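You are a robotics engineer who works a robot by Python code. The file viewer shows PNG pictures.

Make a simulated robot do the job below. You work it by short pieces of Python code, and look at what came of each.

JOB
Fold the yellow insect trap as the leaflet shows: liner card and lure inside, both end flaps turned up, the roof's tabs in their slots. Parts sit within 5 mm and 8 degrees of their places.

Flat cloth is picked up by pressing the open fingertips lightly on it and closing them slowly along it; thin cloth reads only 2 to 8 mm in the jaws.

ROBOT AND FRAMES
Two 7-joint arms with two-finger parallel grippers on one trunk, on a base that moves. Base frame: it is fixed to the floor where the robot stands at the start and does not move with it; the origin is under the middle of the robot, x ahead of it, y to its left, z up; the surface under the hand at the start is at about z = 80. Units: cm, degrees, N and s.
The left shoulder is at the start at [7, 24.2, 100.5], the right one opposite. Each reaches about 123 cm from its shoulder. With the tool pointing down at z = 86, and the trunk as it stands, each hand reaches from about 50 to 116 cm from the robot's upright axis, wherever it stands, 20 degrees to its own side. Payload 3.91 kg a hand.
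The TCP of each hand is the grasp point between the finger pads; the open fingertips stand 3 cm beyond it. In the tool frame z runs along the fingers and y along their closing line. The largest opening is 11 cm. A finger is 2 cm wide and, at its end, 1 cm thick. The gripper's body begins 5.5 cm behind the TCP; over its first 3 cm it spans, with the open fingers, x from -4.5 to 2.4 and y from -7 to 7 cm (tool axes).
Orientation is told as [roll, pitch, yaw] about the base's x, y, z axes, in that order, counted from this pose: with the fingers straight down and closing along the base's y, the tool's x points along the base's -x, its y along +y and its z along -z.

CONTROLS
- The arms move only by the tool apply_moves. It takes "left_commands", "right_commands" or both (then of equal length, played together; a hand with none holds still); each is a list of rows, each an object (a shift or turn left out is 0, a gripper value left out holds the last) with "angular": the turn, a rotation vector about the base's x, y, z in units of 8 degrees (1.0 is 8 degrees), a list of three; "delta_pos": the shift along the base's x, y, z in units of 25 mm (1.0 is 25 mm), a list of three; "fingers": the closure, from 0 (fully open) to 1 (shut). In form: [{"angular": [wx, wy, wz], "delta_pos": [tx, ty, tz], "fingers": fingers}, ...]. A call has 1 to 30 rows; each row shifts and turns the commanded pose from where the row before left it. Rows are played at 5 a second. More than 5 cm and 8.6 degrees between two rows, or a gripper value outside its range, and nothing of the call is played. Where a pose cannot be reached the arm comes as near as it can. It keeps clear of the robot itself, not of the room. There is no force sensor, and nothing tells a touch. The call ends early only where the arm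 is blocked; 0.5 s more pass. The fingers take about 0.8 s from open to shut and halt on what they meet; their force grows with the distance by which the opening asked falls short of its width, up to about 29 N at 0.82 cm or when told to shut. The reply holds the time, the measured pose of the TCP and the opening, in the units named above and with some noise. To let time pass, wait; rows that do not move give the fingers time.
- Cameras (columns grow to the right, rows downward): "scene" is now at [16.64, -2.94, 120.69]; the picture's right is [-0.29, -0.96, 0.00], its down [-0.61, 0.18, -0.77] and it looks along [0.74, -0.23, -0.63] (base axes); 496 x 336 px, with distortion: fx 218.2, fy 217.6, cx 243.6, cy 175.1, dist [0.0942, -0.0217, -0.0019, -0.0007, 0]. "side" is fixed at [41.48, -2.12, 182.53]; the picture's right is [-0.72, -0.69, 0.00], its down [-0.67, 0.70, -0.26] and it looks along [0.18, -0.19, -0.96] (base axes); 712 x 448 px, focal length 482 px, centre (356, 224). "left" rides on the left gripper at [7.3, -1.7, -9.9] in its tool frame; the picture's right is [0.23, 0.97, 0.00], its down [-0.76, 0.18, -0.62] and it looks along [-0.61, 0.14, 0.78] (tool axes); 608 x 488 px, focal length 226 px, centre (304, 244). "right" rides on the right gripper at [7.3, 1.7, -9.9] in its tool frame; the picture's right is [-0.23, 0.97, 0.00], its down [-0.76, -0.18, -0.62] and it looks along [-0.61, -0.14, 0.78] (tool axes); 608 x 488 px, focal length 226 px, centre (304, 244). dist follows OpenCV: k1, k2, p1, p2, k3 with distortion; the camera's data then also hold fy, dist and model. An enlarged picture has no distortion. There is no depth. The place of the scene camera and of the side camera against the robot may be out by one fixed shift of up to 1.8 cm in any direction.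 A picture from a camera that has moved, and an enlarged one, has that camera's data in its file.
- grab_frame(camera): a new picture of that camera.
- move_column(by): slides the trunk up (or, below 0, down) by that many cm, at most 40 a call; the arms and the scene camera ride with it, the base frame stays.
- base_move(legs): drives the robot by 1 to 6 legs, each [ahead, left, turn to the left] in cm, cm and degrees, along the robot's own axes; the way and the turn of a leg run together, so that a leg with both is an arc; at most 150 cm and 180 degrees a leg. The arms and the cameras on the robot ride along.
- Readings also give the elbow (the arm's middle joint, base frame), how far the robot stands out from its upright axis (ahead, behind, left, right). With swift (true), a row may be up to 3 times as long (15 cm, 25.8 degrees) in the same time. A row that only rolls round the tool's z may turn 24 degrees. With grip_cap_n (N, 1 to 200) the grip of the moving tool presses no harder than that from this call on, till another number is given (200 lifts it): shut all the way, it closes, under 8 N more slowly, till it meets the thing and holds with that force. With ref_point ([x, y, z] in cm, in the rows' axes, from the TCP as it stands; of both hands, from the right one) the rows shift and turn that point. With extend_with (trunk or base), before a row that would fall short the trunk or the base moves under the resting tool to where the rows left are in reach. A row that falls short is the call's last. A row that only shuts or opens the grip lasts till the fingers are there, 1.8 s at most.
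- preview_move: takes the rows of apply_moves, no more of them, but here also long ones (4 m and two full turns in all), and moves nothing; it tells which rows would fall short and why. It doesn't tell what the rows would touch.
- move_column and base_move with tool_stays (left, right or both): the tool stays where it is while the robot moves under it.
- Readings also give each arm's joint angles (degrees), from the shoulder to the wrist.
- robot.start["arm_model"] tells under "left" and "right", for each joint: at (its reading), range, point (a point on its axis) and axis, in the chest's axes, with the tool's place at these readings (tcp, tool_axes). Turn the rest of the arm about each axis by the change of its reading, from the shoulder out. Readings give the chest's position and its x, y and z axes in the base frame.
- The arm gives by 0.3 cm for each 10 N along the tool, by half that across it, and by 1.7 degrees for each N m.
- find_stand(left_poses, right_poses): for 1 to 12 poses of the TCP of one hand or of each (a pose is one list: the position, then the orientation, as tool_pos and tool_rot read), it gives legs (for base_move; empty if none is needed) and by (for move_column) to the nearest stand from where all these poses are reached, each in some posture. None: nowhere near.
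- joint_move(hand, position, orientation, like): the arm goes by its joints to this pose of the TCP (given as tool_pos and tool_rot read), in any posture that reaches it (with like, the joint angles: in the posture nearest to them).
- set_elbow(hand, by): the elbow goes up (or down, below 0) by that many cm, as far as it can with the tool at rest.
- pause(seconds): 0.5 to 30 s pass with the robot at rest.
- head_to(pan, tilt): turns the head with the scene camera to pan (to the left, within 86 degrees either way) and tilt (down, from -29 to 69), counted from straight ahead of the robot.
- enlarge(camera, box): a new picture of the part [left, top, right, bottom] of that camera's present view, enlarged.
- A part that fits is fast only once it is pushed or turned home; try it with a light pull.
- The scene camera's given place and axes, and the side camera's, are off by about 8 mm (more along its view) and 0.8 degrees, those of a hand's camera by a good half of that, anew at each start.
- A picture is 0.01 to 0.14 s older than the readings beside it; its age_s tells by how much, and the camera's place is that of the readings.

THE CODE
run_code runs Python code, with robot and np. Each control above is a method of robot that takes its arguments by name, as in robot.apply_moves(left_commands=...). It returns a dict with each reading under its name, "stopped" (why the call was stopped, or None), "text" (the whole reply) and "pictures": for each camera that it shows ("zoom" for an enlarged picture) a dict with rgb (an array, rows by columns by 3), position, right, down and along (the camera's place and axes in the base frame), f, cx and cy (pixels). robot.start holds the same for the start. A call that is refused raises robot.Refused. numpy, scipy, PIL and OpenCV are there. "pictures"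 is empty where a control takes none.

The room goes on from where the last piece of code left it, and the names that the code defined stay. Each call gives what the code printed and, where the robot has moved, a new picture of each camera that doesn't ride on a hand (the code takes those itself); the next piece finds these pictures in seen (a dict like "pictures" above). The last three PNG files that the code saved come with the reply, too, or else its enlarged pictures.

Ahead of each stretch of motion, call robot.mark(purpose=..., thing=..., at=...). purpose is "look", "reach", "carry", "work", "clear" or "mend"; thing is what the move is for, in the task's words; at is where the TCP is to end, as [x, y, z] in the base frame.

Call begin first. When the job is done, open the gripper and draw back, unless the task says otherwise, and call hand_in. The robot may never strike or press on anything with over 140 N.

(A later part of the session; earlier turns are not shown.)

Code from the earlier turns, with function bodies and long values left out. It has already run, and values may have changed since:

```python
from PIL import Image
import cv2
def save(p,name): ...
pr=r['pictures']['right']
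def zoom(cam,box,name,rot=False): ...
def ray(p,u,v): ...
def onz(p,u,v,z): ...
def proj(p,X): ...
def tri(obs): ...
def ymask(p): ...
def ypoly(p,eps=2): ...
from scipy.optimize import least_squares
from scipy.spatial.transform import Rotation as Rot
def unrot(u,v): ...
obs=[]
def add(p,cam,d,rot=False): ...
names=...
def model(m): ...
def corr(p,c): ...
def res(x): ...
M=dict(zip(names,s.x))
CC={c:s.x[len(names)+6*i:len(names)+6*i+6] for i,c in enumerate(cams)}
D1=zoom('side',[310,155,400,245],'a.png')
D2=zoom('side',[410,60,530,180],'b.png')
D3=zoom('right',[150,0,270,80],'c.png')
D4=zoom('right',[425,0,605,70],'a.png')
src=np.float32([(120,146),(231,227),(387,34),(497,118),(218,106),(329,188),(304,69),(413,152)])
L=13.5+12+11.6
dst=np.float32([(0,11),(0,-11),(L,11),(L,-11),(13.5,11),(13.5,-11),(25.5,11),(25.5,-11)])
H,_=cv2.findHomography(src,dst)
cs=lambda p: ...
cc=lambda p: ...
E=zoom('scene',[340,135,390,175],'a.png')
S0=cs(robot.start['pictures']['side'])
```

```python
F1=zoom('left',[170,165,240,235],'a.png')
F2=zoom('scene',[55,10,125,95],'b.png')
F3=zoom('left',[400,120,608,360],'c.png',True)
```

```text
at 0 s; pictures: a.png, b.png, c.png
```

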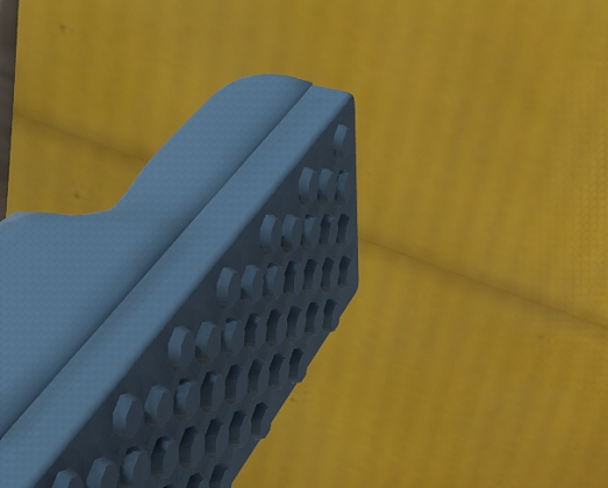

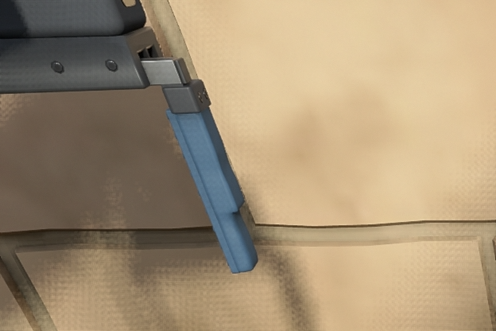

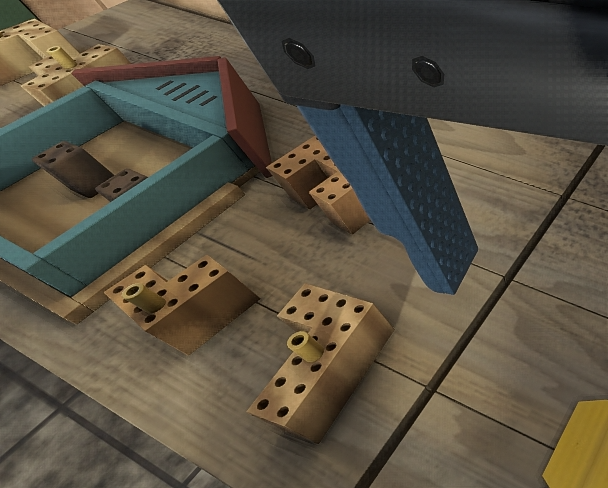

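```python
F4=zoom('side',[0,230,180,350],'a.png')
F5=zoom('scene',[305,0,395,80],'b.png')
F6=zoom('left',[360,200,430,270],'c.png')
```

```text
at 0 s; pictures: a.png, b.png, c.png
```

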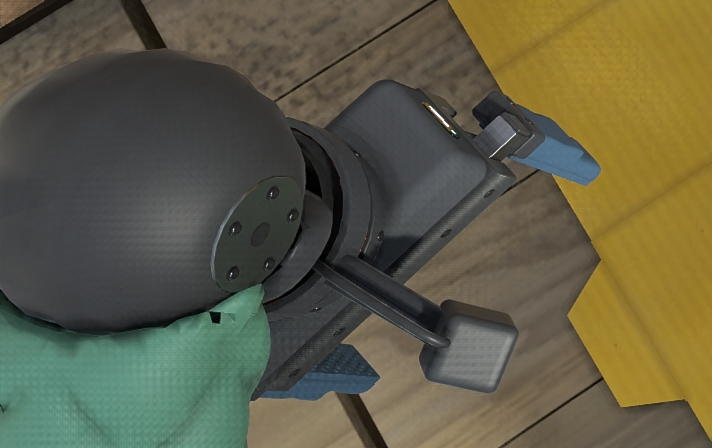

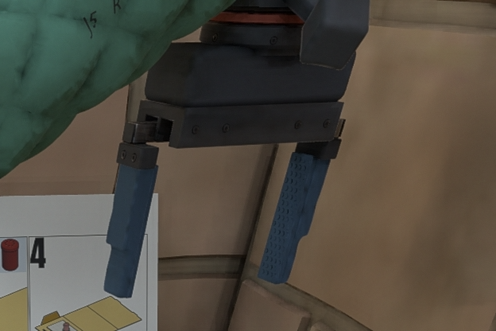

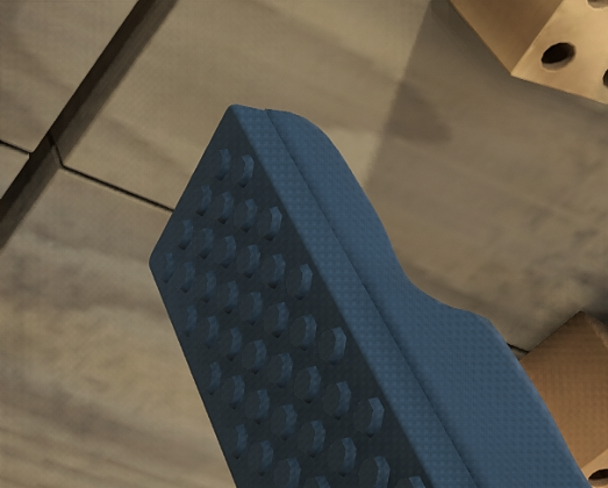

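```python
AM=robot.start['arm_model']
R0=np.array([[-1,0,0],[0,1,0],[0,0,-1.]])   # columns: tool x,y,z at rot 0
def rpy2R(r): return Rot.from_euler('xyz',r,degrees=True).as_matrix()@R0
def R2rpy(R): return Rot.from_matrix(R@R0.T).as_euler('xyz',degrees=True)
def fk(h,q,cp,ca):
    m=AM[h];R=np.eye(3);t=np.zeros(3);pts=[]
    for i in range(7):
        p=np.array(m['point'][i]);a=np.array(m['axis'][i]);a=a/np.linalg.norm(a)
        pts.append(R@p+t)
        Ri=Rot.from_rotvec(a*np.radians(q[i]-m['at'][i])).as_matrix()
        t=t+R@(p-Ri@p);R=R@Ri
    C=np.array(ca).T;cp=np.array(cp)
    return cp+C@(R@np.array(m['tcp'])+t),C@R@np.array(m['tool_axes']).T,[cp+C@p for p in pts]
st=robot.start
for h in('left','right'):
    p,R,pts=fk(h,st[h+'_joint angles'],st['chest position'],st['chest axes']);print(p,R2rpy(R),pts[3],pts[5])
O=np.array([M['x0'],M['y0'],80.]);YAW=M['yaw'];RB=Rot.from_euler('z',YAW,degrees=True).as_matrix()
def B(u,v,z): return O+RB@np.array([u,v,z],float)
def toB(p): return RB.T@(np.array(p,float)-O)
for uv in [(392,332),(248,410),(316,443),(305,282),(355,232),(318,138),(259,298)]:
    print('block',toB(onz(F3,*unrot(*uv),83)),toB(onz(F3,*unrot(*uv),80)))
for n,p in dict(lure=(60.5,-57.3,80),liner=(66,-23.4,80),leafL=(84.9,-13.5,80),leafR=(76.4,-54.85,80),leafTop=(99.5,-16.45,106),corner=(46.7,-58.8,80),rEdge=(77.55,-64.76,80),back=(104.17,-13.85,80),rsh=(7,-24.2,100)).items():print(n,toB(p))
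# wall: mortar crossing seen in side and scene/right
def ik(h,pos,R,dz,q0,elb=None,w=0.0):
    cp=np.array(st['chest position'])+[0,0,dz];rg=np.array(AM[h]['range'])
    def f(q):
        p,Rr,pts=fk(h,q,cp,st['chest axes'])
        r=list(p-pos)+list(30*Rot.from_matrix(Rr@R.T).as_rotvec())+list(0.002*(q-q0))
        if elb is not None: r+=list(w*(pts[3]-elb))
        return r
    s=least_squares(f,np.clip(q0,rg[:,0]+.1,rg[:,1]-.1),bounds=(rg[:,0],rg[:,1]))
    p,Rr,pts=fk(h,s.x,cp,st['chest axes'])
    return s.x,np.linalg.norm(s.fun[:6]),pts
def swivel(h,pos,R,dz,n=24):
    # feasible elbow places on the swivel circle
    sh=np.array(st['chest position'])+[0,0,dz]+np.array(AM[h]['point'][1]);wr=np.array(pos)-19*R[:,2]
    ax=(wr-sh);d=np.linalg.norm(ax);ax/=d;e1=np.array([0,0,-1.])+ax*ax[2];e1/=np.linalg.norm(e1);e2=np.cross(ax,e1)*(1 if h=='left' else -1)
    out=[]
    for a in np.arange(-180,180,360/n):
        e=sh+ax*d*.55+35*(np.cos(np.radians(a))*e1+np.sin(np.radians(a))*e2)
        best=None
        for q0 in (np.array(AM[h]['at']),np.array([20,10,0,90,0,-60,0.]),np.array([20,30,-30 if h=='right' else 30,90,0,-60,0.])):
            q,err,pts=ik(h,pos,R,dz,q0,e,0.02)
            dv=pts[3]-sh;ang=np.degrees(np.arctan2(dv@e2,dv@e1))
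            if err<.3 and abs((ang-a+180)%360-180)<8: best=(a,q,pts[3]);break
        if best: out.append(best)
    return out
for dz in (0,20,40):
    print('dz',dz)
    for a,q,e in swivel('right',np.array([66,-23.4,84.6]),rpy2R([0,0,-8]),dz,12): print('  ',a,q.round(0),e,toB(e)[1].round(0))
```

```text
[ 72.4   17.29 110.54] [ 0.15 -0.56  0.02] [ 50.05  56.27 107.36] [ 72.21  17.24 129.53]
[ 72.3  -49.63 108.1 ] [ 0.04 -0.58  0.03] [ 58.    -6.89 105.22] [ 72.1  -49.64 127.1 ]
block [ 8.89 30.86  3.  ] [ 9.61 32.93  0.  ]
block [-0.88 36.56  3.  ] [-0.97 39.1   0.  ]
block [-0.56 29.87  3.  ] [-0.61 31.85  0.  ]
block [ 9.64 41.79  3.  ] [10.43 44.75  0.  ]
block [16.17 41.88  3.  ] [17.49 44.86  0.  ]
block [25.64 56.65  3.  ] [27.74 60.83  0.  ]
block [ 6.66 44.26  3.  ] [ 7.2  47.43  0.  ]
lure [  7.88 -67.16   0.  ]
liner [  6.94 -32.83   0.  ]
leafL [ 23.65 -19.56   0.  ]
leafR [ 23.04 -61.77   0.  ]
leafTop [ 38.55 -19.73  26.  ]
corner [ -5.39 -71.21   0.  ]
rEdge [ 26.03 -71.29   0.  ]
back [ 42.65 -16.3    0.  ]
rsh [-50.87 -44.66  20.  ]
dz 0
   60.0 [  60.   47.  -49.  119.   80. -115.   70.] [ 41.65 -62.04  83.09] -75.0
   90.0 [ 85.  55. -81. 119.  90. -96.  72.] [ 40.93 -66.41  98.25] -80.0
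   120.0 [ 123.   49. -128.  119.  104.  -70.   69.] [ 39.78 -62.95 119.55] -77.0
dz 20
   60.0 [  37.   43.  -43.  116.   59. -109.   60.] [ 34.15 -59.34  89.44] -74.0
   90.0 [ 67.  54. -82. 116.  73. -87.  70.] [ 39.39 -65.64 107.42] -79.0
   120.0 [ 104.   47. -127.  116.   87.  -62.   74.] [ 45.11 -62.08 127.55] -75.0
dz 40
   -30.0 [  12.  -23.   20.  104.  -27. -107.  -17.] [21.13 -4.34 92.19] -23.0
   0.0 [   9.   -4.    2.  104.   -5. -113.    4.] [ 18.6  -20.65  87.74] -39.0
   30.0 [  11.   18.  -17.  104.   21. -109.   29.] [ 20.55 -39.72  90.4 ] -57.0
   60.0 [ 24.  37. -42. 104.  43. -96.  50.] [ 27.29 -55.03 100.82] -71.0
   90.0 [ 53.  49. -83. 104.  61. -76.  66.] [ 37.83 -62.38 117.52] -76.0
   120.0 [  83.   43. -124.  104.   73.  -54.   76.] [ 47.92 -59.05 133.74] -71.0
at 0 s; pictures: none, as the robot has not moved
```

```python
def rx(a): return Rot.from_euler('x',a,degrees=True).as_matrix()
def ry(a): return Rot.from_euler('y',a,degrees=True).as_matrix()
def rz(a): return Rot.from_euler('z',a,degrees=True).as_matrix()
def ori(yaw=0,back=0,left=0):
    # blank frame: yaw about z; 'back' leans the hand's top to its camera side; 'left' leans it to its +y side
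    return RB@rz(yaw)@ry(-back)@rx(-left)@R0
def sidepinch(h,ang,beta):
    # fingers in the plane of a panel at angle ang, pointing inward, tilted down the panel by beta; camera up the panel
    s=1 if h=='left' else -1
    d=np.array([np.cos(np.radians(ang)),0,np.sin(np.radians(ang))]);V=np.array([0,s,0.])
    z=-V*np.cos(np.radians(beta))-d*np.sin(np.radians(beta));x=d*np.cos(np.radians(beta))-V*np.sin(np.radians(beta))
    return RB@np.stack([x,np.cross(z,x),z],1)
keys=[('right','lure',B(7.9,-66.2,4.6),ori(-90,35)),('right','insert',B(6.5,0,5.3),ori(0,35)),('right','hold',B(1.2,0,3.1),ori(0,45)),('right','wallpinch',B(9.5,-10,7),sidepinch('right',120,25)),
('left','liner',B(6.9,-32.8,4.8),ori(3)),('left','Lflap',B(7.5,12.3,3),ori(0,0,5)),('left','Rflap',B(7.5,-12.3,3),ori(0,0,-5)),('left','far+90',B(35.5,0,3),ori(90,0,-5)),('left','far-90',B(35.5,0,3),ori(-90,0,5)),('left','top',B(12,0,25),ori(-90,0,5))]
import time;t0=time.time()
for dz in (22,30):
    print('dz',dz)
    for h,n,p,R in keys:
        o=swivel(h,p,R,dz,12)
        print(' ',h,n,[int(a) for a,q,e in o])
        for a,q,e in o:
            if (h=='right' and -60<=a<=30) or (h=='left' and a in(60,90)): print('       ',a,q.round(0),'elbow',e.round(0),'B',toB(e).round(0))
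print(time.time()-t0)
```

```text
dz 22
  right lure [-30, 0]
        -30.0 [ 28. -17.  41. 113. -61. -94.  40.] elbow [ 34. -11.  78.] B [-26. -27.  -2.]
        0.0 [  17.    2.   23.  113.  -43. -113.   55.] elbow [ 26. -28.  72.] B [-32. -45.  -8.]
  right insert [0, 30, 60, 90, 120, 150]
        0.0 [ 16. -14. -29. 107. -26. -99.  31.] elbow [ 25. -10.  73.] B [-36. -27.  -7.]
        30.0 [  30.    3.  -46.  107.   -6. -105.   54.] elbow [ 36. -25.  77.] B [-22. -40.  -3.]
  right hold [0, 30, 60, 90, 120, 150]
        0.0 [  9. -10. -36. 112. -34. -90.  36.] elbow [ 18. -13.  71.] B [-42. -31.  -9.]
        30.0 [  25.    6.  -53.  112.  -17. -101.   58.] elbow [ 32. -27.  74.] B [-26. -43.  -6.]
  right wallpinch [-30, 0, 30, 60, 90]
        -30.0 [ 13. -23.  11. 110.  41. -96.  84.] elbow [22. -4. 75.] B [-40. -22.  -5.]
        0.0 [ 12.  -2.  -6. 110.  55. -79.  99.] elbow [ 22. -22.  70.] B [-37. -40. -10.]
        30.0 [ 18.  20. -25. 110.  65. -58. 112.] elbow [ 26. -41.  75.] B [-29. -58.  -5.]
  left liner [30, 60, 90, 120, 150]
        60.0 [  60.    4.  -76.   91.   60. -101.   72.] elbow [54. 25. 96.] B [-14.  12.  16.]
        90.0 [ 79.   5. -98.  91.  79. -81.  80.] elbow [ 60.  26. 112.] B [-8. 14. 32.]
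  left Lflap [30, 60, 90, 120]
        60.0 [ 46.  40. -53. 102.  63. -98.  38.] elbow [40. 57. 94.] B [-34.  41.  14.]
        90.0 [ 73.  47. -90. 102.  80. -77.  44.] elbow [ 45.  61. 111.] B [-30.  46.  31.]
  left Rflap [60, 90, 120, 150]
        60.0 [  56.   21.  -69.  100.   57. -105.   59.] elbow [50. 40. 94.] B [-20.  27.  14.]
        90.0 [ 78.  23. -97. 100.  75. -85.  68.] elbow [ 57.  42. 111.] B [-15.  30.  31.]
  left far+90 [-30, 0, 30, 60, 90, 120, 150]
        60.0 [ 69.   7. -65.  43.  62. -94. 112.] elbow [ 58.  27. 105.] B [-10.  15.  25.]
        90.0 [ 78.   9. -92.  43.  87. -84. 114.] elbow [ 60.  29. 112.] B [-9. 17. 32.]
  left far-90 [-30, 0, 30, 60, 90, 120]
        60.0 [ 70.   7. -67.  43.  63. -93. -68.] elbow [ 58.  27. 105.] B [-10.  16.  25.]
        90.0 [ 78.   9. -92.  43.  87. -84. -66.] elbow [ 60.  29. 112.] B [-9. 17. 32.]
  left top [60, 90, 120, 150]
        60.0 [  69.   28.  -59.   98.   77. -115.  -38.] elbow [ 53.  47. 106.] B [-19.  34.  26.]
        90.0 [ 90.  34. -89.  98.  94. -94. -36.] elbow [ 54.  51. 123.] B [-19.  38.  43.]
dz 30
  right lure [-30, 0]
        -30.0 [ 24. -17.  43. 108. -58. -89.  45.] elbow [ 31. -10.  84.] B [-30. -27.   4.]
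        0.0 [  12.    1.   23.  108.  -40. -106.   61.] elbow [ 22. -27.  78.] B [-36. -44.  -2.]
  right insert [0, 30, 60, 90, 120, 150]
        0.0 [ 13. -11. -30. 102. -26. -91.  35.] elbow [ 22. -12.  80.] B [-39. -30.  -0.]
        30.0 [ 26.   5. -48. 102.  -7. -97.  56.] elbow [ 33. -26.  83.] B [-25. -42.   3.]
  right hold [-30, 0, 30, 60, 90, 120, 150]
        -30.0 [ -3. -23. -24. 106. -43. -71.  26.] elbow [ 8. -2. 81.] B [-54. -22.   1.]
        0.0 [  6.  -8. -36. 106. -34. -83.  41.] elbow [ 16. -15.  78.] B [-44. -34.  -2.]
        30.0 [ 22.   7. -54. 106. -19. -93.  62.] elbow [ 29. -28.  81.] B [-29. -45.   1.]
  right wallpinch [-30, 0, 30, 60, 90]
        -30.0 [ 10. -23.  13. 105.  42. -91.  76.] elbow [19. -4. 82.] B [-43. -22.   2.]
        0.0 [  8.  -2.  -6. 105.  56. -74.  91.] elbow [ 19. -22.  78.] B [-40. -40.  -2.]
        30.0 [ 14.  19. -26. 105.  68. -53. 103.] elbow [ 23. -41.  81.] B [-32. -58.   1.]
  left liner [30, 60, 90, 120, 150]
        60.0 [ 57.   4. -79.  87.  56. -95.  70.] elbow [ 52.  25. 101.] B [-15.  12.  21.]
        90.0 [  75.    4. -101.   87.   75.  -77.   78.] elbow [ 59.  25. 116.] B [-9. 13. 36.]
  left Lflap [30, 60, 90, 120]
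        60.0 [ 42.  39. -54.  98.  59. -93.  35.] elbow [38. 56. 99.] B [-35.  40.  19.]
        90.0 [ 68.  45. -90.  98.  76. -73.  43.] elbow [ 45.  60. 115.] B [-30.  45.  35.]
  left Rflap [30, 60, 90, 120, 150]
        60.0 [  52.   21.  -72.   96.   52. -100.   56.] elbow [48. 40. 99.] B [-22.  26.  19.]
        90.0 [ 73.  22. -99.  96.  70. -81.  67.] elbow [ 56.  41. 115.] B [-15.  29.  35.]
  left far+90 [-30, 0, 30, 60, 90, 120]
        60.0 [ 67.   4. -67.  35.  61. -87. 108.] elbow [ 57.  24. 110.] B [-11.  12.  30.]
        90.0 [ 74.   5. -92.  35.  85. -79. 110.] elbow [ 59.  25. 115.] B [-9. 14. 35.]
  left far-90 [-30, 0, 30, 60, 90, 120]
        60.0 [ 67.   4. -69.  35.  63. -87. -72.] elbow [ 57.  24. 111.] B [-11.  12.  31.]
        90.0 [ 74.   5. -93.  35.  86. -79. -70.] elbow [ 59.  25. 115.] B [-9. 14. 35.]
  left top [60, 90, 120, 150]
        60.0 [  63.   28.  -60.   98.   72. -111.  -40.] elbow [ 51.  47. 110.] B [-21.  34.  30.]
        90.0 [ 85.  33. -91.  98.  90. -90. -36.] elbow [ 54.  51. 127.] B [-19.  38.  47.]
99.13518762588501
at 0 s; pictures: none, as the robot has not moved
```

```python
def show(r):
    for h in('left','right'):
        print(h,'B',toB(r[h+'_tool_pos']),'pos',r[h+'_tool_pos'],'rot',r[h+'_tool_rot'],'w',r[h+'_width'],'elbB',toB(r[h+'_elbow']).round(0),'q',np.round(r[h+'_joint angles']))
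    print('t',r['t'],'stopped',r['stopped'],'chest',r['chest position'],'base',r['robot x, y, heading'])
robot.mark(purpose='reach',thing='liner card and lure (raise the trunk for the work)',at=[66,-23.4,85])
last=robot.move_column(by=30,tool_stays='both');show(last);print(last['text'])
```

```text
left B [ 6.86  8.77 29.51] pos [73.71, 17.48, 109.51] rot [-0.1, 0.1, 0.0] w 10.98 elbB [-27.  46.  43.] q [ 78.  45. -76. 110.  84. -98.  64.]
right B [ 19.24 -56.86  27.27] pos [73.58, -49.31, 107.27] rot [-0.2, 0.0, -0.1] w 10.99 elbB [ -8. -18.  32.] q [  66.  -24.   64.  104.  -71. -109.  -72.]
t 5.2 stopped None chest [1.32, 0.28, 130.26] base [-0.07, 0.01, 0.1]
t: 5.2
left_tool_pos: [73.71, 17.48, 109.51]
left_tool_rot: [-0.1, 0.1, 0.0]
left_width: 10.98
left_joint angles: [78.3, 45.1, -76.3, 110.1, 83.6, -97.6, 63.6]
left_elbow: [47.03, 60.01, 123.23]
right_tool_pos: [73.58, -49.31, 107.27]
right_tool_rot: [-0.2, 0.0, -0.1]
right_width: 10.99
right_joint angles: [66.4, -23.7, 64.3, 103.7, -71.2, -109.2, -71.8]
right_elbow: [54.54, -5.68, 111.6]
trunk travel left (down, up): [-75.0, 19.0]
robot x, y, heading: [-0.07, 0.01, 0.1]
stands out: [79.5, 27.0, 69.0, 56.4]
chest position: [1.32, 0.28, 130.26]
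chest axes: [[0.9999, 0.0, -0.0104], [0.0, 1.0, -0.0019], [0.0104, 0.0019, 0.9999]]
head pan, tilt: [-16.9, 38.7]
at 5 s; pictures: scene, side
```

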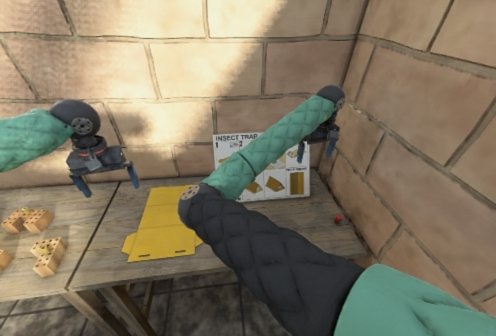

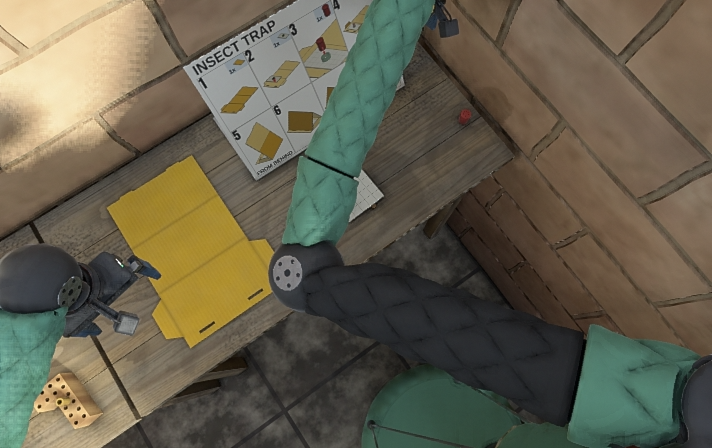

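```python
from scipy.spatial.transform import Slerp
cmd={h:[np.array(last[h+'_tool_pos']),rpy2R(last[h+'_tool_rot'])] for h in('left','right')}
grip={'left':0.0,'right':0.0}
def w2f(w): return float(np.clip(1-w/11.0,0,1))
def seg(p0,R0_,p1,R1,n,ease=True):
    rv=Rot.from_matrix(R1@R0_.T).as_rotvec();out=[]
    for i in range(1,n+1):
        s=i/n
        if ease: s=0.5*s+0.5*(3*s*s-2*s**3)
        out.append((p0+(np.array(p1)-p0)*s,Rot.from_rotvec(rv*s).as_matrix()@R0_))
    return out
def nrows(p0,Ra,p1,Rb,v=3.5,w=6.5):
    return max(1,int(np.ceil(max(np.linalg.norm(np.array(p1)-p0)/v,np.degrees(Rot.from_matrix(Rb@Ra.T).magnitude())/w))))
def torows(h,poses,f=None):
    p,R=cmd[h];rows=[]
    for i,(p1,R1) in enumerate(poses):
        row={'delta_pos':[float(x) for x in (p1-p)/2.5],'angular':[float(x) for x in np.degrees(Rot.from_matrix(R1@R.T).as_rotvec())/8]}
        if f is not None:
            fi=f[i] if hasattr(f,'__len__') else f
            if fi is not None: row['fingers']=float(fi)
        rows.append(row);p,R=p1,R1
    return rows
def play(L=None,Rr=None,fL=None,fR=None,quiet=False,**kw):
    global last
    n=max(len(L or []),len(Rr or []))
    def pad(x): return None if x is None else list(x)+[x[-1]]*(n-len(x))
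    L=pad(L);Rr=pad(Rr)
    if hasattr(fL,'__len__'): fL=pad(fL)
    if hasattr(fR,'__len__'): fR=pad(fR)
    a={}
    if L: a['left_commands']=torows('left',L,fL)
    if Rr: a['right_commands']=torows('right',Rr,fR)
    last=robot.apply_moves(**a,**kw)
    if L: cmd['left']=list(L[-1])
    if Rr: cmd['right']=list(Rr[-1])
    if not quiet:
        show(last)
        for h in('left','right'): print(' err',h,RB.T@(np.array(last[h+'_tool_pos'])-cmd[h][0]),np.degrees(RB.T@Rot.from_matrix(rpy2R(last[h+'_tool_rot'])@cmd[h][1].T).as_rotvec()))
    if last['stopped']: print('STOPPED',last['text'])
    return last
def spline(h,wps,n):
    # smooth path through waypoints [(pos,R),...] from the commanded pose
    from scipy.interpolate import PchipInterpolator
    P=[cmd[h][0]]+[np.array(w[0]) for w in wps];Rs=[cmd[h][1]]+[w[1] for w in wps]
    d=[max(np.linalg.norm(P[i+1]-P[i])/3.5,np.degrees(Rot.from_matrix(Rs[i+1]@Rs[i].T).magnitude())/6.5,.3) for i in range(len(P)-1)]
    t=np.r_[0,np.cumsum(d)];t/=t[-1]
    ip=PchipInterpolator(t,np.array(P));sl=Slerp(t,Rot.from_matrix(np.array(Rs)))
    s=np.arange(1,n+1)/n;s=np.clip(0.6*s+0.4*(3*s*s-2*s**3),0,1)
    return [(ip(x),sl(x).as_matrix()) for x in s]
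def simarm(h,poses,dz=30):
    q=np.array(last[h+'_joint angles'])
    for i,(p,R) in enumerate(poses):
        q,e,pts=ik(h,p,R,dz,q)
        if i%3==2 or i==len(poses)-1: print(i,q.round(0),'err',round(e,2),'elbB',toB(pts[3]).round(0),'wrB',toB(pts[5]).round(0))
pathR=spline('right',[(B(7.9,-60.5,12.5),ori(-90,35))],19)
simarm('right',pathR)
pv=robot.preview_move(right_commands=torows('right',pathR));print(pv['text'])
```

```text
2 [  59.  -23.   58.  106.  -64. -109.  -57.] err 0.0 elbB [-11. -19.  26.] wrB [ 17. -56.  44.]
5 [  51.  -23.   53.  110.  -59. -106.  -39.] err 0.0 elbB [-14. -19.  21.] wrB [ 14. -55.  42.]
8 [  44.  -23.   48.  113.  -57. -102.  -19.] err 0.0 elbB [-18. -20.  16.] wrB [ 11. -53.  38.]
11 [ 37. -23.  44. 114. -58. -97.   2.] err 0.0 elbB [-22. -20.  12.] wrB [  9. -52.  35.]
14 [ 33. -23.  42. 115. -61. -94.  22.] err 0.0 elbB [-25. -21.   9.] wrB [  8. -50.  31.]
17 [ 30. -23.  41. 114. -65. -92.  38.] err 0.0 elbB [-27. -21.   8.] wrB [  8. -50.  29.]
18 [ 29. -23.  40. 114. -66. -92.  42.] err 0.0 elbB [-28. -21.   8.] wrB [  8. -50.  28.]
right hand would fall short: row 5, 6, 7, 8, 9, 10, 11, 12, 13, 14, 15, 16, 17, 18, 19 (row 5: the arm would meet the robot's body; short by 1.1 cm and 6.0 degrees; another posture of the arm reaches the last pose; with extend_with the robot looks for a place from which the rows are in reach)
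at 5 s; pictures: scene, side
```

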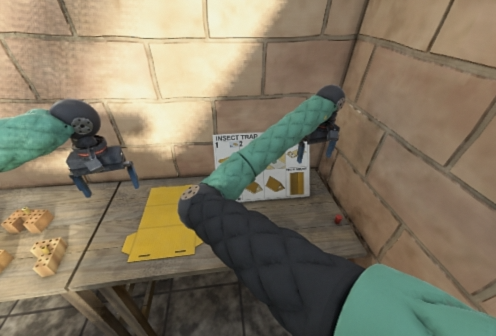

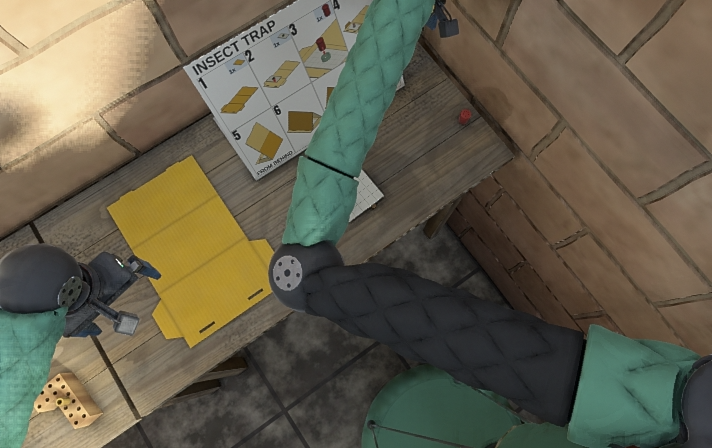

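```python
def prev(h,poses):
    try: t=robot.preview_move(**{h+'_commands':torows(h,poses)})['text']
    except robot.Refused as e: t='REFUSED '+str(e)
    return t
goal=(B(7.9,-60.5,12.5),ori(-90,35))
cands={
 'lean first':[(B(16,-56,24),ori(0,35)),goal],
 'down first':[(B(12,-58,14),ori(0,20)),goal],
 'yaw first':[(B(19,-57,27),ori(-60,10)),goal],
 'down only':[(B(17,-57,14),ori(10,0))],
 'lean only':[(B(19,-57,27),ori(10,40))],
 'back only':[(B(7,-57,27),ori(10,0))],
 'yaw only':[(B(19,-57,27),ori(-90,0))],
}
for k,w in cands.items(): print(k,':',prev('right',spline('right',w,24)))
qa=np.array(last['right_joint angles']);cp=last['chest position'];ca=last['chest axes']
qb,e,pts=ik('right',goal[0],goal[1],30,np.array([17,-3,27,110,-48,-100,55.]));print(qb,e,toB(pts[3]))
for s in np.linspace(0,1,8):
    p,R,pts=fk('right',qa+(qb-qa)*s,cp,ca);print(toB(p),toB(pts[5]).round(0),toB(pts[3]).round(0))
```

```text
lean first : right hand would fall short: row 3, 4, 5, 6, 7, 8, 9, 10, 11, 12, 13, 14, 15, 16, 17, 18, 19, 20, 21, 22, 23, 24 (row 3: the arm would meet the robot's body; short by 0.4 cm and 3.0 degrees; another posture of the arm reaches the last pose; with extend_with the robot looks for a place from which the rows are in reach)
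down first : right hand would fall short: row 2, 3, 4, 5, 6, 7, 8, 9, 10, 11, 12, 13, 14, 15, 16, 17, 18, 19, 20, 21, 22, 23, 24 (row 2: the arm would meet the robot's body; short by 1.2 cm and 1.0 degrees; another posture of the arm reaches the last pose; with extend_with the robot looks for a place from which the rows are in reach)
yaw first : right hand would fall short: row 17 (row 17: the arm would meet the robot's body; short by 1.4 cm and 5.0 degrees; another posture of the arm reaches the last pose; with extend_with the robot looks for a place from which the rows are in reach)
down only : right hand would fall short: row 12, 16, 17, 18, 19, 20, 21, 22, 23 (row 12: the arm would meet the robot's body; short by 0.7 cm and 0.0 degrees; another posture of the arm reaches the last pose; with extend_with the robot looks for a place from which the rows are in reach)
lean only : every row is in reach
back only : right hand would fall short: row 11, 12, 13, 14, 15, 16, 17, 18, 19, 20, 21, 22, 23, 24 (row 11: the arm would meet the robot's body; short by 0.6 cm and 0.0 degrees; another posture of the arm reaches the last pose; with extend_with the robot looks for a place from which the rows are in reach)
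yaw only : every row is in reach
[  18.95   -7.28   23.94  113.68  -52.21 -109.34   52.06] 9.980290893055143e-05 [-31.65 -35.64   0.72]
[ 18.44 -57.23  27.96] [ 18. -57.  47.] [ -8. -17.  31.]
[ 17.04 -59.67  25.94] [ 17. -58.  45.] [ -9. -20.  26.]
[ 15.66 -61.46  24.07] [ 16. -58.  43.] [-11. -22.  21.]
[ 14.32 -62.55  22.2 ] [ 15. -57.  40.] [-14. -24.  16.]
[ 13.01 -62.94  20.22] [ 13. -56.  38.] [-18. -27.  11.]
[ 11.64 -62.67  17.97] [ 12. -54.  35.] [-22. -30.   7.]
[ 10.1  -61.76  15.37] [ 10. -52.  32.] [-26. -33.   3.]
[  8.24 -60.28  12.34] [  8. -49.  28.] [-31. -35.   1.]
at 5 s; pictures: scene, side
```

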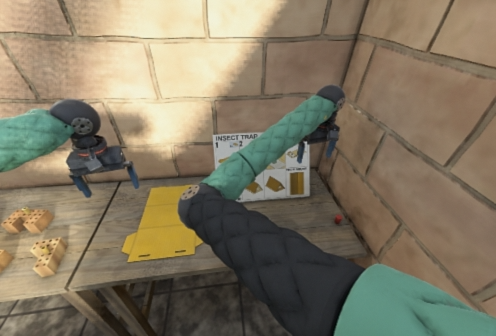

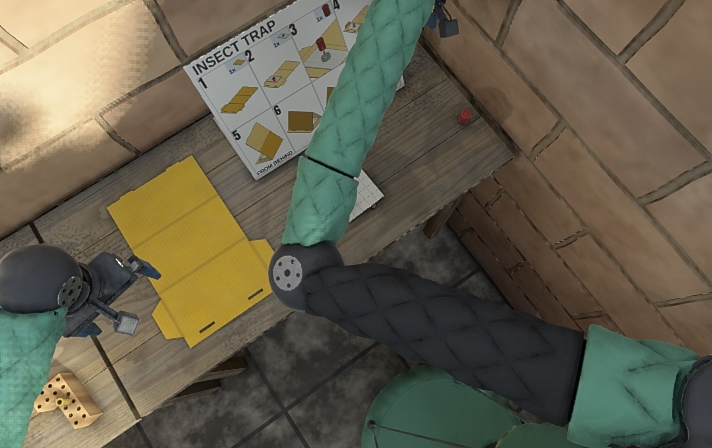

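```python
W1=zoom('side',[440,20,600,180],'a.png')
W2=zoom('scene',[330,130,440,250],'b.png')
for g in [(B(7.9,-57,12),ori(-90,35)),(B(7.9,-58,11),ori(-80,35))]:
    qb,e,pts=ik('right',g[0],g[1],30,np.array([15,0,20,110,-45,-110,55.]));print(qb,e,toB(pts[3]))
    for s in np.linspace(0,1,8):
        p,R,pts=fk('right',qa+(qb-qa)*s,cp,ca)
        cor=[p+R@np.array(c) for c in [(x,y,z) for x in(-4.5,2.4) for y in(-7,7) for z in(-5.5,-8.5)]+[(x,y,3) for x in(-1,1) for y in(-6.5,6.5)]]
        print('   ',toB(p),'min v',round(min(toB(c)[1] for c in cor),1))
for k,w in {'a':[(B(19,-57,27),ori(-70,10)),(B(14,-59,20),ori(-90,20)),goal],'b':[(B(20,-58,26),ori(-50,10)),(B(15,-60,17),ori(-90,20)),goal],'c':[(B(19,-58,25),ori(-50,0)),(B(15,-61,15),ori(-90,10)),goal],'d':[(B(19,-57,27),ori(-80,25)),goal]}.items(): print(k,prev('right',spline('right',w,26)))
```

```text
[  16.54   -4.1    17.16  113.67  -49.06 -114.44   58.15] 6.142794030710954e-05 [-33.04 -38.54  -0.24]
    [ 18.44 -57.23  27.96] min v -64.6
    [ 17.14 -59.73  26.41] min v -66.7
    [ 15.91 -61.35  24.9 ] min v -68.3
    [ 14.74 -62.05  23.24] min v -68.3
    [ 13.56 -61.86  21.24] min v -67.2
    [ 12.22 -60.85  18.74] min v -65.2
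    [ 10.53 -59.11  15.62] min v -62.5
    [  8.24 -56.78  11.84] min v -59.3
[  13.79   -2.45   16.91  115.52  -43.   -110.3    52.33] 5.2611914183406765e-05 [-35.15 -40.51  -1.13]
    [ 18.44 -57.23  27.96] min v -64.6
    [ 17.12 -60.18  26.16] min v -67.0
    [ 15.88 -62.17  24.5 ] min v -69.1
    [ 14.71 -63.16  22.76] min v -69.6
    [ 13.56 -63.13  20.7 ] min v -68.9
    [ 12.27 -62.15  18.11] min v -67.2
    [ 10.6  -60.32  14.84] min v -64.6
    [  8.24 -57.78  10.84] min v -61.4
a right hand would fall short: row 19 (row 19: the arm would meet the robot's body; short by 2.3 cm and 5.0 degrees; another posture of the arm reaches the last pose; with extend_with the robot looks for a place from which the rows are in reach)
b every row is in reach
c every row is in reach
d right hand would fall short: row 7 (row 7: the arm would meet the robot's body; short by 0.0 cm and 4.0 degrees; another posture of the arm reaches the last pose; with extend_with the robot looks for a place from which the rows are in reach)
at 5 s; pictures: scene, side, a.png, b.png
```

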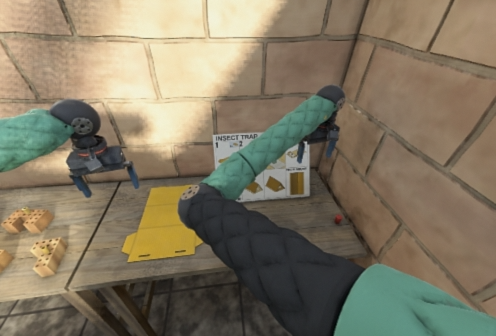

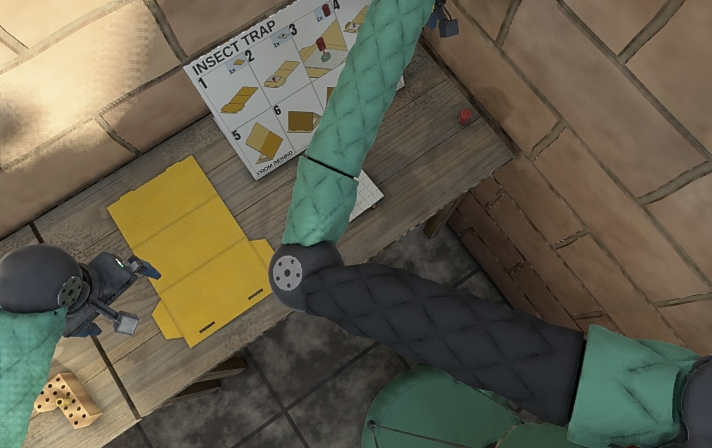

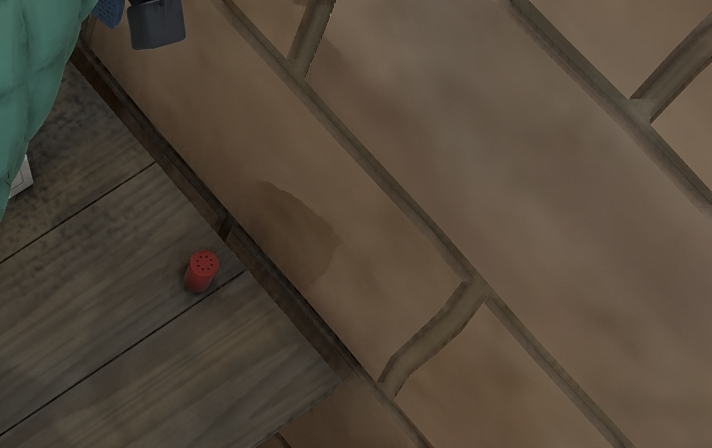

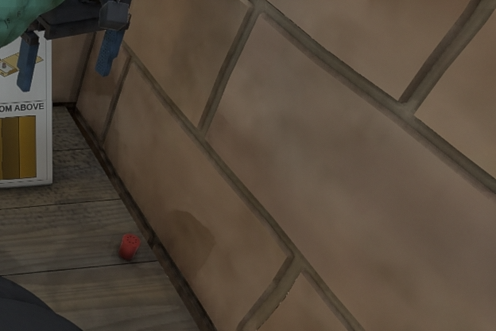

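```python
for a,b in [((297,78),(200,133)),((478,285),(295,258)),((640,112),(408,108))]:
    X,e=tri([(cs(W1),*a),(cc(W2),*b)]);print('wall',toB(X),e)
pathR=spline('right',[(B(20,-58,26),ori(-50,10)),(B(15,-60,17),ori(-90,20)),goal],26)
robot.mark(purpose='reach',thing='lure',at=list(B(7.9,-66.2,4.6)))
play(Rr=pathR,fR=list(np.linspace(0,w2f(5.5),26)))
PR1=robot.grab_frame(camera='right')['pictures']['right'];save(PR1,'a.png')
```

```text
wall [ 10.38 -72.34  20.96] [0.02, 0.02]
wall [ -8.55 -73.08  19.3 ] [0.06, 0.06]
wall [ -8.91 -73.14  39.74] [0.07, 0.07]
left B [ 6.87  8.95 29.6 ] pos [73.75, 17.65, 109.6] rot [-0.1, 0.1, 0.0] w 10.98 elbB [-27.  46.  43.] q [ 78.  45. -76. 110.  84. -98.  63.]
right B [  7.85 -60.65  12.68] pos [61.69, -50.9, 92.68] rot [-0.1, -35.3, -100.6] w 5.49 elbB [-31. -34.   1.] q [  19.   -9.   26.  115.  -54. -108.   50.]
t 11.9 stopped None chest [1.16, 0.18, 130.39] base [-0.07, 0.01, 0.1]
 err left [0.01 0.17 0.09] [0. 0. 0.]
 err right [-0.05 -0.15  0.18] [-0.3   0.08  0.13]
at 12 s; pictures: scene, side, a.png
```

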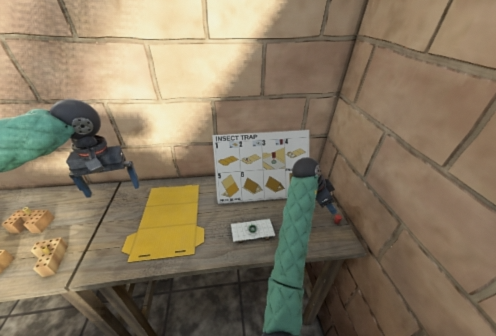

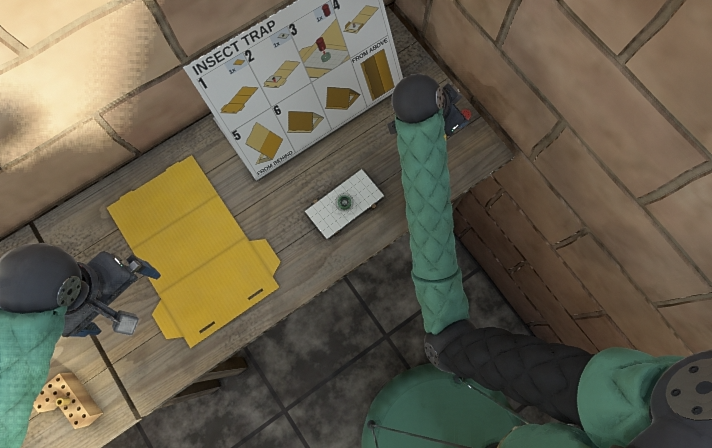

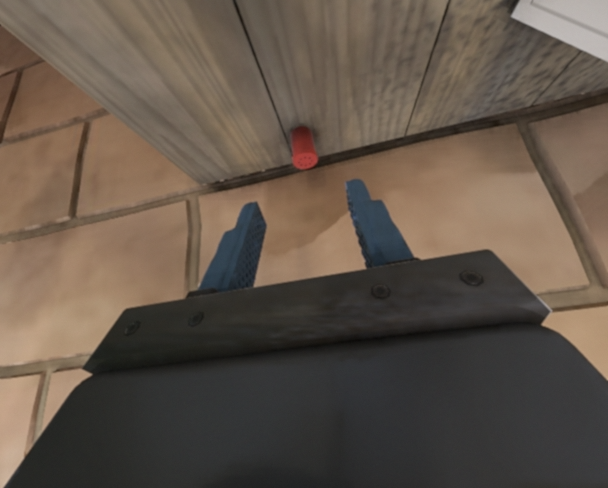

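```python
G1=zoom('right',[235,115,385,240],'a.png')
G2=zoom('side',[295,160,395,245],'b.png')
G3=zoom('scene',[220,205,285,250],'c.png')
```

```text
at 12 s; pictures: a.png, b.png, c.png
```

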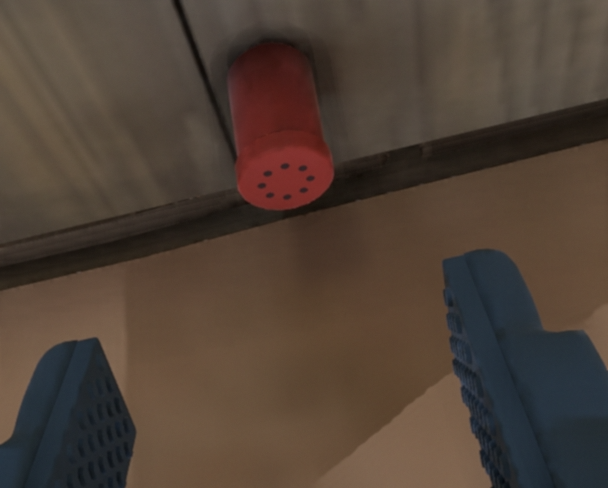

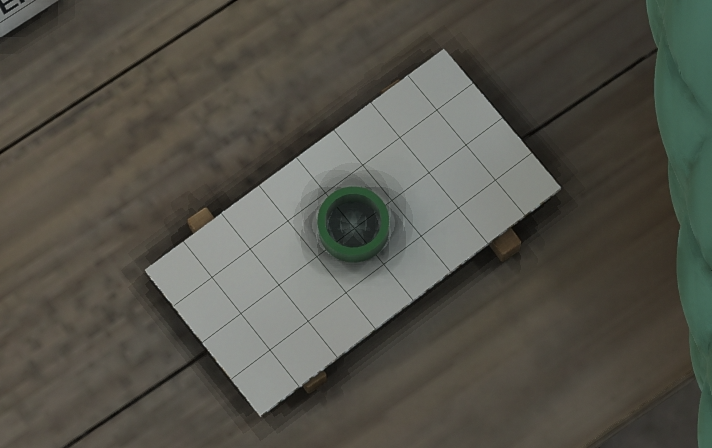

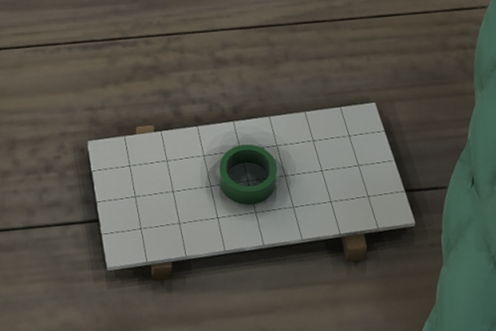

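```python
def camR(p): return np.stack([p['right'],p['down'],p['along']],1)
MOUNT={}
for h in('left','right'):
    p=st['pictures'][h];Rt=rpy2R(st[h+'_tool_rot']);MOUNT[h]=(Rt.T@(p['position']-np.array(st[h+'_tool_pos'])),Rt.T@camR(p));print(MOUNT[h])
def corr2(p,c):
    q=dict(p);Rc=camR(p);q['position']=np.array(p['position'])+Rc@c[:3];Rn=Rc@Rot.from_rotvec(np.radians(c[3:6])).as_matrix()
    q['right'],q['down'],q['along']=Rn.T;return q
def intool(p,h):
    q=dict(p);q['position']=MOUNT[h][0];q['right'],q['down'],q['along']=MOUNT[h][1].T;return q
im=Image.fromarray(np.asarray(pr['rgb']).astype(np.uint8))
a=im.crop((200,200,250,250)).resize((400,400),Image.BICUBIC);b=im.crop((380,160,430,210)).resize((400,400),Image.BICUBIC)
c=Image.new('RGB',(800,400));c.paste(a,(0,0));c.paste(b,(400,0));c.save('a.png')
for p,h,pts in[(G1,'right',[(1,-2.745,3),(-1,-2.745,3),(1,2.745,3)]),(pr,'right',[(1,-5.5,3),(-1,-5.5,3),(1,5.5,3)]),(F1,'left',[(1,-5.49,3),(-1,-5.49,3)]),(F6,'left',[(1,5.49,3),(-1,5.49,3)])]:
    print(proj(intool(p,h),pts))
```

```text
(array([ 7.21, -1.75, -9.9 ]), array([[ 0.23, -0.76, -0.61],
       [ 0.97,  0.18,  0.14],
       [ 0.  , -0.62,  0.78]]))
(array([ 7.5 ,  1.66, -9.82]), array([[-0.23, -0.76, -0.6 ],
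       [ 0.97, -0.18, -0.14],
       [-0.  , -0.62,  0.78]]))
[[109.41 370.06]
 [147.83 465.67]
 [441.58 300.18]]
[[220.73 218.08]
 [233.28 241.37]
 [391.6  182.14]]
[[400.03  83.84]
 [400.54 288.03]]
[[270.8   95.  ]
 [181.2  260.55]]
at 12 s; pictures: a.png
```

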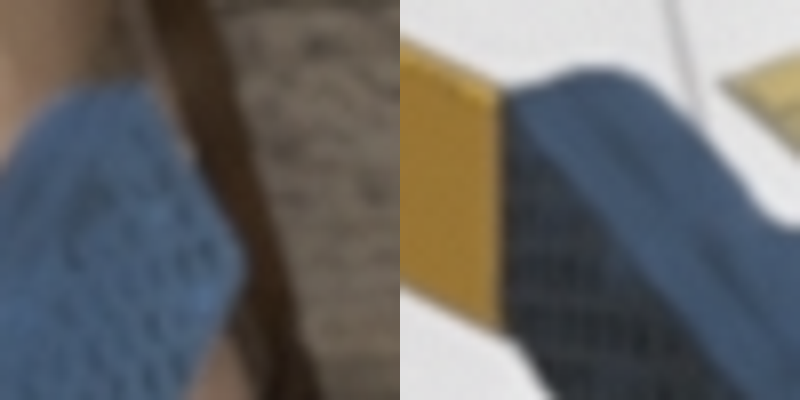

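```python
T=[];Cp=[]
for i in range(8):
    r=robot.grab_frame(camera='right');p=r['pictures']['right']
    if i==0: print(r.keys())
    Cp.append(np.r_[p['position'],np.degrees(Rot.from_matrix(camR(p)).as_rotvec())])
    if 'right_tool_pos' in r: T.append(np.r_[r['right_tool_pos'],r['right_tool_rot']])
print(np.array(Cp));print(np.array(T))
Rt=rpy2R(last['right_tool_rot']);print(Rt.T@(p['position']-np.array(last['right_tool_pos'])),Rt.T@camR(p))
```

```text
dict_keys(['stopped', 'text', 'taken', 'pictures'])
[[ 65.5  -39.6   96.66 103.92 -25.01  -7.94]
 [ 65.5  -39.6   96.66 103.92 -25.01  -7.94]
 [ 65.5  -39.6   96.66 103.92 -25.01  -7.94]
 [ 65.5  -39.6   96.66 103.92 -25.01  -7.94]
 [ 65.5  -39.6   96.66 103.92 -25.01  -7.94]
 [ 65.5  -39.6   96.66 103.92 -25.01  -7.94]
 [ 65.5  -39.6   96.66 103.92 -25.01  -7.94]
 [ 65.5  -39.6   96.66 103.92 -25.01  -7.94]]
[]
[  7.34   1.65 -10.07] [[-0.23 -0.76 -0.61]
 [ 0.97 -0.18 -0.14]
 [ 0.   -0.62  0.78]]
at 12 s; pictures: none, as the robot has not moved
```

```python
def nomR(h):
    s=1 if h=='left' else -1
    al=np.array([-0.606,s*0.1408,0.783]);al/=np.linalg.norm(al);rt=np.array([s*0.2270,0.9739,0]);rt-=al*(rt@al);rt/=np.linalg.norm(rt)
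    return np.stack([rt,np.cross(al,rt),al],1)
MOUNT={'left':(np.array([7.3,-1.7,-9.9]),nomR('left')),'right':(np.array([7.3,1.7,-9.9]),nomR('right'))}
OBS=[(p,c,k,u,v,1.2) for p,c,k,u,v in obs]
def add2(p,cam,d,rot=False,s=1.5):
    for k,(u,v) in d.items():
        if rot: u,v=unrot(u,v)
        OBS.append((p,cam,k,u,v,s))
add2(G2,'side',dict(kFL=(145,270),kFR=(443,49),kNR=(561,187),kNL=(261,416),ring=(354,220)))
add2(G3,'scene',dict(kFL=(88,141),kFR=(375,102),kNR=(415,223),kNL=(107,268),ring=(248,167)))
add2(D4,'right',dict(kFR=(46,151),kFL=(532,90)))
add2(D2,'side',dict(lure=(341,201)));add2(D3,'right',dict(lure=(256,90)),s=2);add2(E,'scene',dict(lure=(256,150)));add2(G1,'right',dict(lure=(286,181)),s=3)
FOBS=[(G1,'right',(1,-2.745),97,338,3),(G1,'right',(-1,-2.745),135,432,3),(G1,'right',(1,2.745),443,261,3),
 (pr,'right',(1,-5.495),218.3,209.3,1),(pr,'right',(-1,-5.495),230.5,233,1),(pr,'right',(1,5.495),392,171,1),
 (F1,'left',(1,-5.49),353,94,4),(F1,'left',(-1,-5.49),358,288,4),(F6,'left',(1,5.49),232,104,4),(F6,'left',(-1,5.49),149,264,4)]
names2=names+['kx','ky','kz','kyaw','kW','kH','rh','lx','ly','lz','po','pw']
init2=dict(M,kx=66,ky=-23.4,kz=81.5,kyaw=-8,kW=8,kH=4,rh=1,lx=60.5,ly=-57.3,lz=83.5,po=.08,pw=1.0)
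cams=['scene','side','left','right'];sig={'scene':(1.0,.6),'side':(1.0,.6),'left':(.3,.35),'right':(.3,.35)}
def model2(m):
    P=model(m);R=rz(m['kyaw']);o=np.array([m['kx'],m['ky'],m['kz']])
    for k,(a,b) in dict(kFL=(1,1),kFR=(1,-1),kNR=(-1,-1),kNL=(-1,1)).items(): P[k]=o+R@np.array([a*m['kH'],b*m['kW'],0])
    P['ring']=o+[0,0,m['rh']];P['lure']=np.array([m['lx'],m['ly'],m['lz']]);return P
def res2(x):
    n=len(names2);m=dict(zip(names2,x));P=model2(m);C={c:x[n+6*i:n+6*i+6] for i,c in enumerate(cams)};r=[];cache={}
    for p,c,k,u,v,s in OBS:
        if id(p) not in cache: cache[id(p)]=corr2(p,C[c])
        r+=list((proj(cache[id(p)],P[k])[0]-[u,v])/s)
    for p,c,(fx,fy),u,v,s in FOBS: r+=list((proj(corr2(intool(p,c),C[c]),(fx*m['pw'],fy+np.sign(fy)*m['po'],3))[0]-[u,v])/s)
    for c in cams: r+=list(C[c][:3]/sig[c][0])+list(C[c][3:]/sig[c][1])
    r+=[m['aL']/.3,m['aR']/.3,m['a1']/.1,m['a2']/.1,(m['po']-.07)/.05,(m['pw']-1)/.05]
    return np.array(r)
def solve2():
    global M2,C2_,x2
    s=least_squares(res2,x2);x2=s.x;sd=np.sqrt(np.diag(np.linalg.inv(s.jac.T@s.jac)));n=len(names2)
    M2=dict(zip(names2,s.x));C2_={c:s.x[n+6*i:n+6*i+6] for i,c in enumerate(cams)}
    print(', '.join(f'{a} {v:.2f}({e:.2f})' for a,v,e in zip(names2,s.x,sd)));print(s.x[n:].reshape(-1,6),np.sqrt(np.mean(s.fun**2)));return s
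x2=np.array([init2[n] for n in names2]+[0]*24,float);s=solve2()
print(s.fun[2*len(OBS)-32:2*len(OBS)+20])
```

```text
x0 65.30(0.07), y0 10.26(0.06), z0 80.20(0.12), yaw -10.95(0.10), W 11.02(0.02), F 13.59(0.04), fn 2.77(0.03), ff 12.33(0.04), fh 3.16(0.02), ftn 4.47(0.03), ftf 10.68(0.04), aL 0.00(0.28), aR -0.00(0.28), so 7.83(0.02), si 4.15(0.02), sn 1.36(0.02), sf 1.99(0.02), L1 12.08(0.06), L2 11.58(0.07), a1 -0.04(0.09), a2 0.00(0.10), to 7.71(0.03), ti 4.27(0.02), th 0.39(0.03), tb 0.22(0.02), kx 65.91(0.07), ky -23.38(0.07), kz 81.52(0.17), kyaw -7.89(0.16), kW 7.97(0.02), kH 3.98(0.03), rh 1.19(0.12), lx 60.44(0.08), ly -57.52(0.12), lz 83.39(0.13), po 0.09(0.03), pw 0.97(0.02)
[[ 0.81 -0.88 -0.27  0.11  0.6   0.43]
 [-0.21 -0.53 -0.91 -0.3  -0.11 -0.02]
 [ 0.3   0.07 -0.14  0.15 -0.1   0.13]
 [ 0.04  0.22  0.04 -0.59 -0.13  0.32]] 0.5553508611505615
[ 0.39  0.08  0.58 -0.11  0.2   0.42  0.15 -0.21 -0.25  0.09 -0.45  0.14 -0.3   0.44 -0.03 -0.1   0.12 -0.35  0.01 -0.04  0.08  0.46  0.15  0.1  -0.73  0.04
 -0.12  0.1   0.43 -0.23 -0.48 -0.34  0.12 -0.49  0.55 -0.11 -0.12 -0.35 -0.56  0.62 -0.04  0.05  0.27  0.21  0.09  0.3  -0.04  0.68  0.01 -0.2   0.07 -0.52]
at 12 s; pictures: none, as the robot has not moved
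```

```python
O=np.array([M2['x0'],M2['y0'],80.]);YAW=M2['yaw'];RB=rz(YAW)
def cal(p,c): return corr2(p,C2_[c])
Rl=ori(-90,35);lure=np.array([M2['lx'],M2['ly'],M2['lz']])
tR=lure+[0,0,-0.25]-1.8*Rl[:,2]
Rk=rz(M2['kyaw'])@R0;ringp=np.array([M2['kx'],M2['ky'],M2['kz']])
pathR=seg(*cmd['right'],tR,Rl,8)
pathL=spline('left',[(ringp+[1,12,15],Rk),(ringp+[0,0,8.5],Rk)],17)
print(prev('left',pathL));print(prev('right',pathR));simarm('left',pathL)
robot.mark(purpose='reach',thing='liner card (left hand) and lure (right hand)',at=list(ringp+[0,0,3.2]))
play(L=pathL,Rr=pathR,fL=list(np.linspace(0,w2f(5.5),17)))
H1=zoom('left',[130,60,470,330],'a.png');H2=zoom('right',[235,140,385,260],'b.png')
print(proj(cal(H1,'left'),[model2(M2)[k] for k in('kFL','kFR','kNR','kNL','ring')]),proj(cal(H2,'right'),lure))
```

```text
every row is in reach
every row is in reach
2 [ 77.  40. -78. 109.  82. -96.  66.] err 0.0 elbB [-24.  42.  41.] wrB [ 6.  3. 46.]
5 [ 75.  33. -80. 109.  79. -95.  70.] err 0.0 elbB [-20.  37.  39.] wrB [ 6. -5. 43.]
8 [ 73.  25. -83. 106.  75. -94.  74.] err 0.0 elbB [-16.  31.  36.] wrB [  5. -14.  39.]
11 [ 71.  17. -85. 101.  72. -92.  75.] err 0.0 elbB [-13.  24.  34.] wrB [  6. -22.  35.]
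14 [ 69.   9. -87.  94.  70. -91.  76.] err 0.0 elbB [-11.  17.  32.] wrB [  7. -29.  31.]
16 [ 69.   6. -88.  90.  69. -90.  76.] err 0.0 elbB [-11.  14.  31.] wrB [  7. -33.  29.]
left B [  6.91 -32.88  10.19] pos [65.83, -23.34, 90.19] rot [0.3, -0.3, -7.7] w 5.49 elbB [-10.  14.  31.] q [ 69.   6. -88.  92.  68. -90.  78.]
right B [  8.16 -66.84   4.71] pos [60.61, -56.92, 84.71] rot [-0.1, -35.2, -100.6] w 5.49 elbB [-34. -37.  -1.] q [  16.   -7.   31.  110.  -47. -100.   53.]
t 16.5 stopped None chest [1.11, -0.24, 130.28] base [-0.07, 0.01, 0.1]
 err left [-0.09  0.02  0.17] [ 0.32 -0.28  0.19]
 err right [ 0.05 -0.41  0.1 ] [-0.2   0.08  0.3 ]
[[426.42 307.55]
 [137.27 250.29]
 [130.48  71.86]
 [497.3  166.95]
 [305.4  221.51]] [[287.53 308.32]]
at 16 s; pictures: scene, side, a.png, b.png
```

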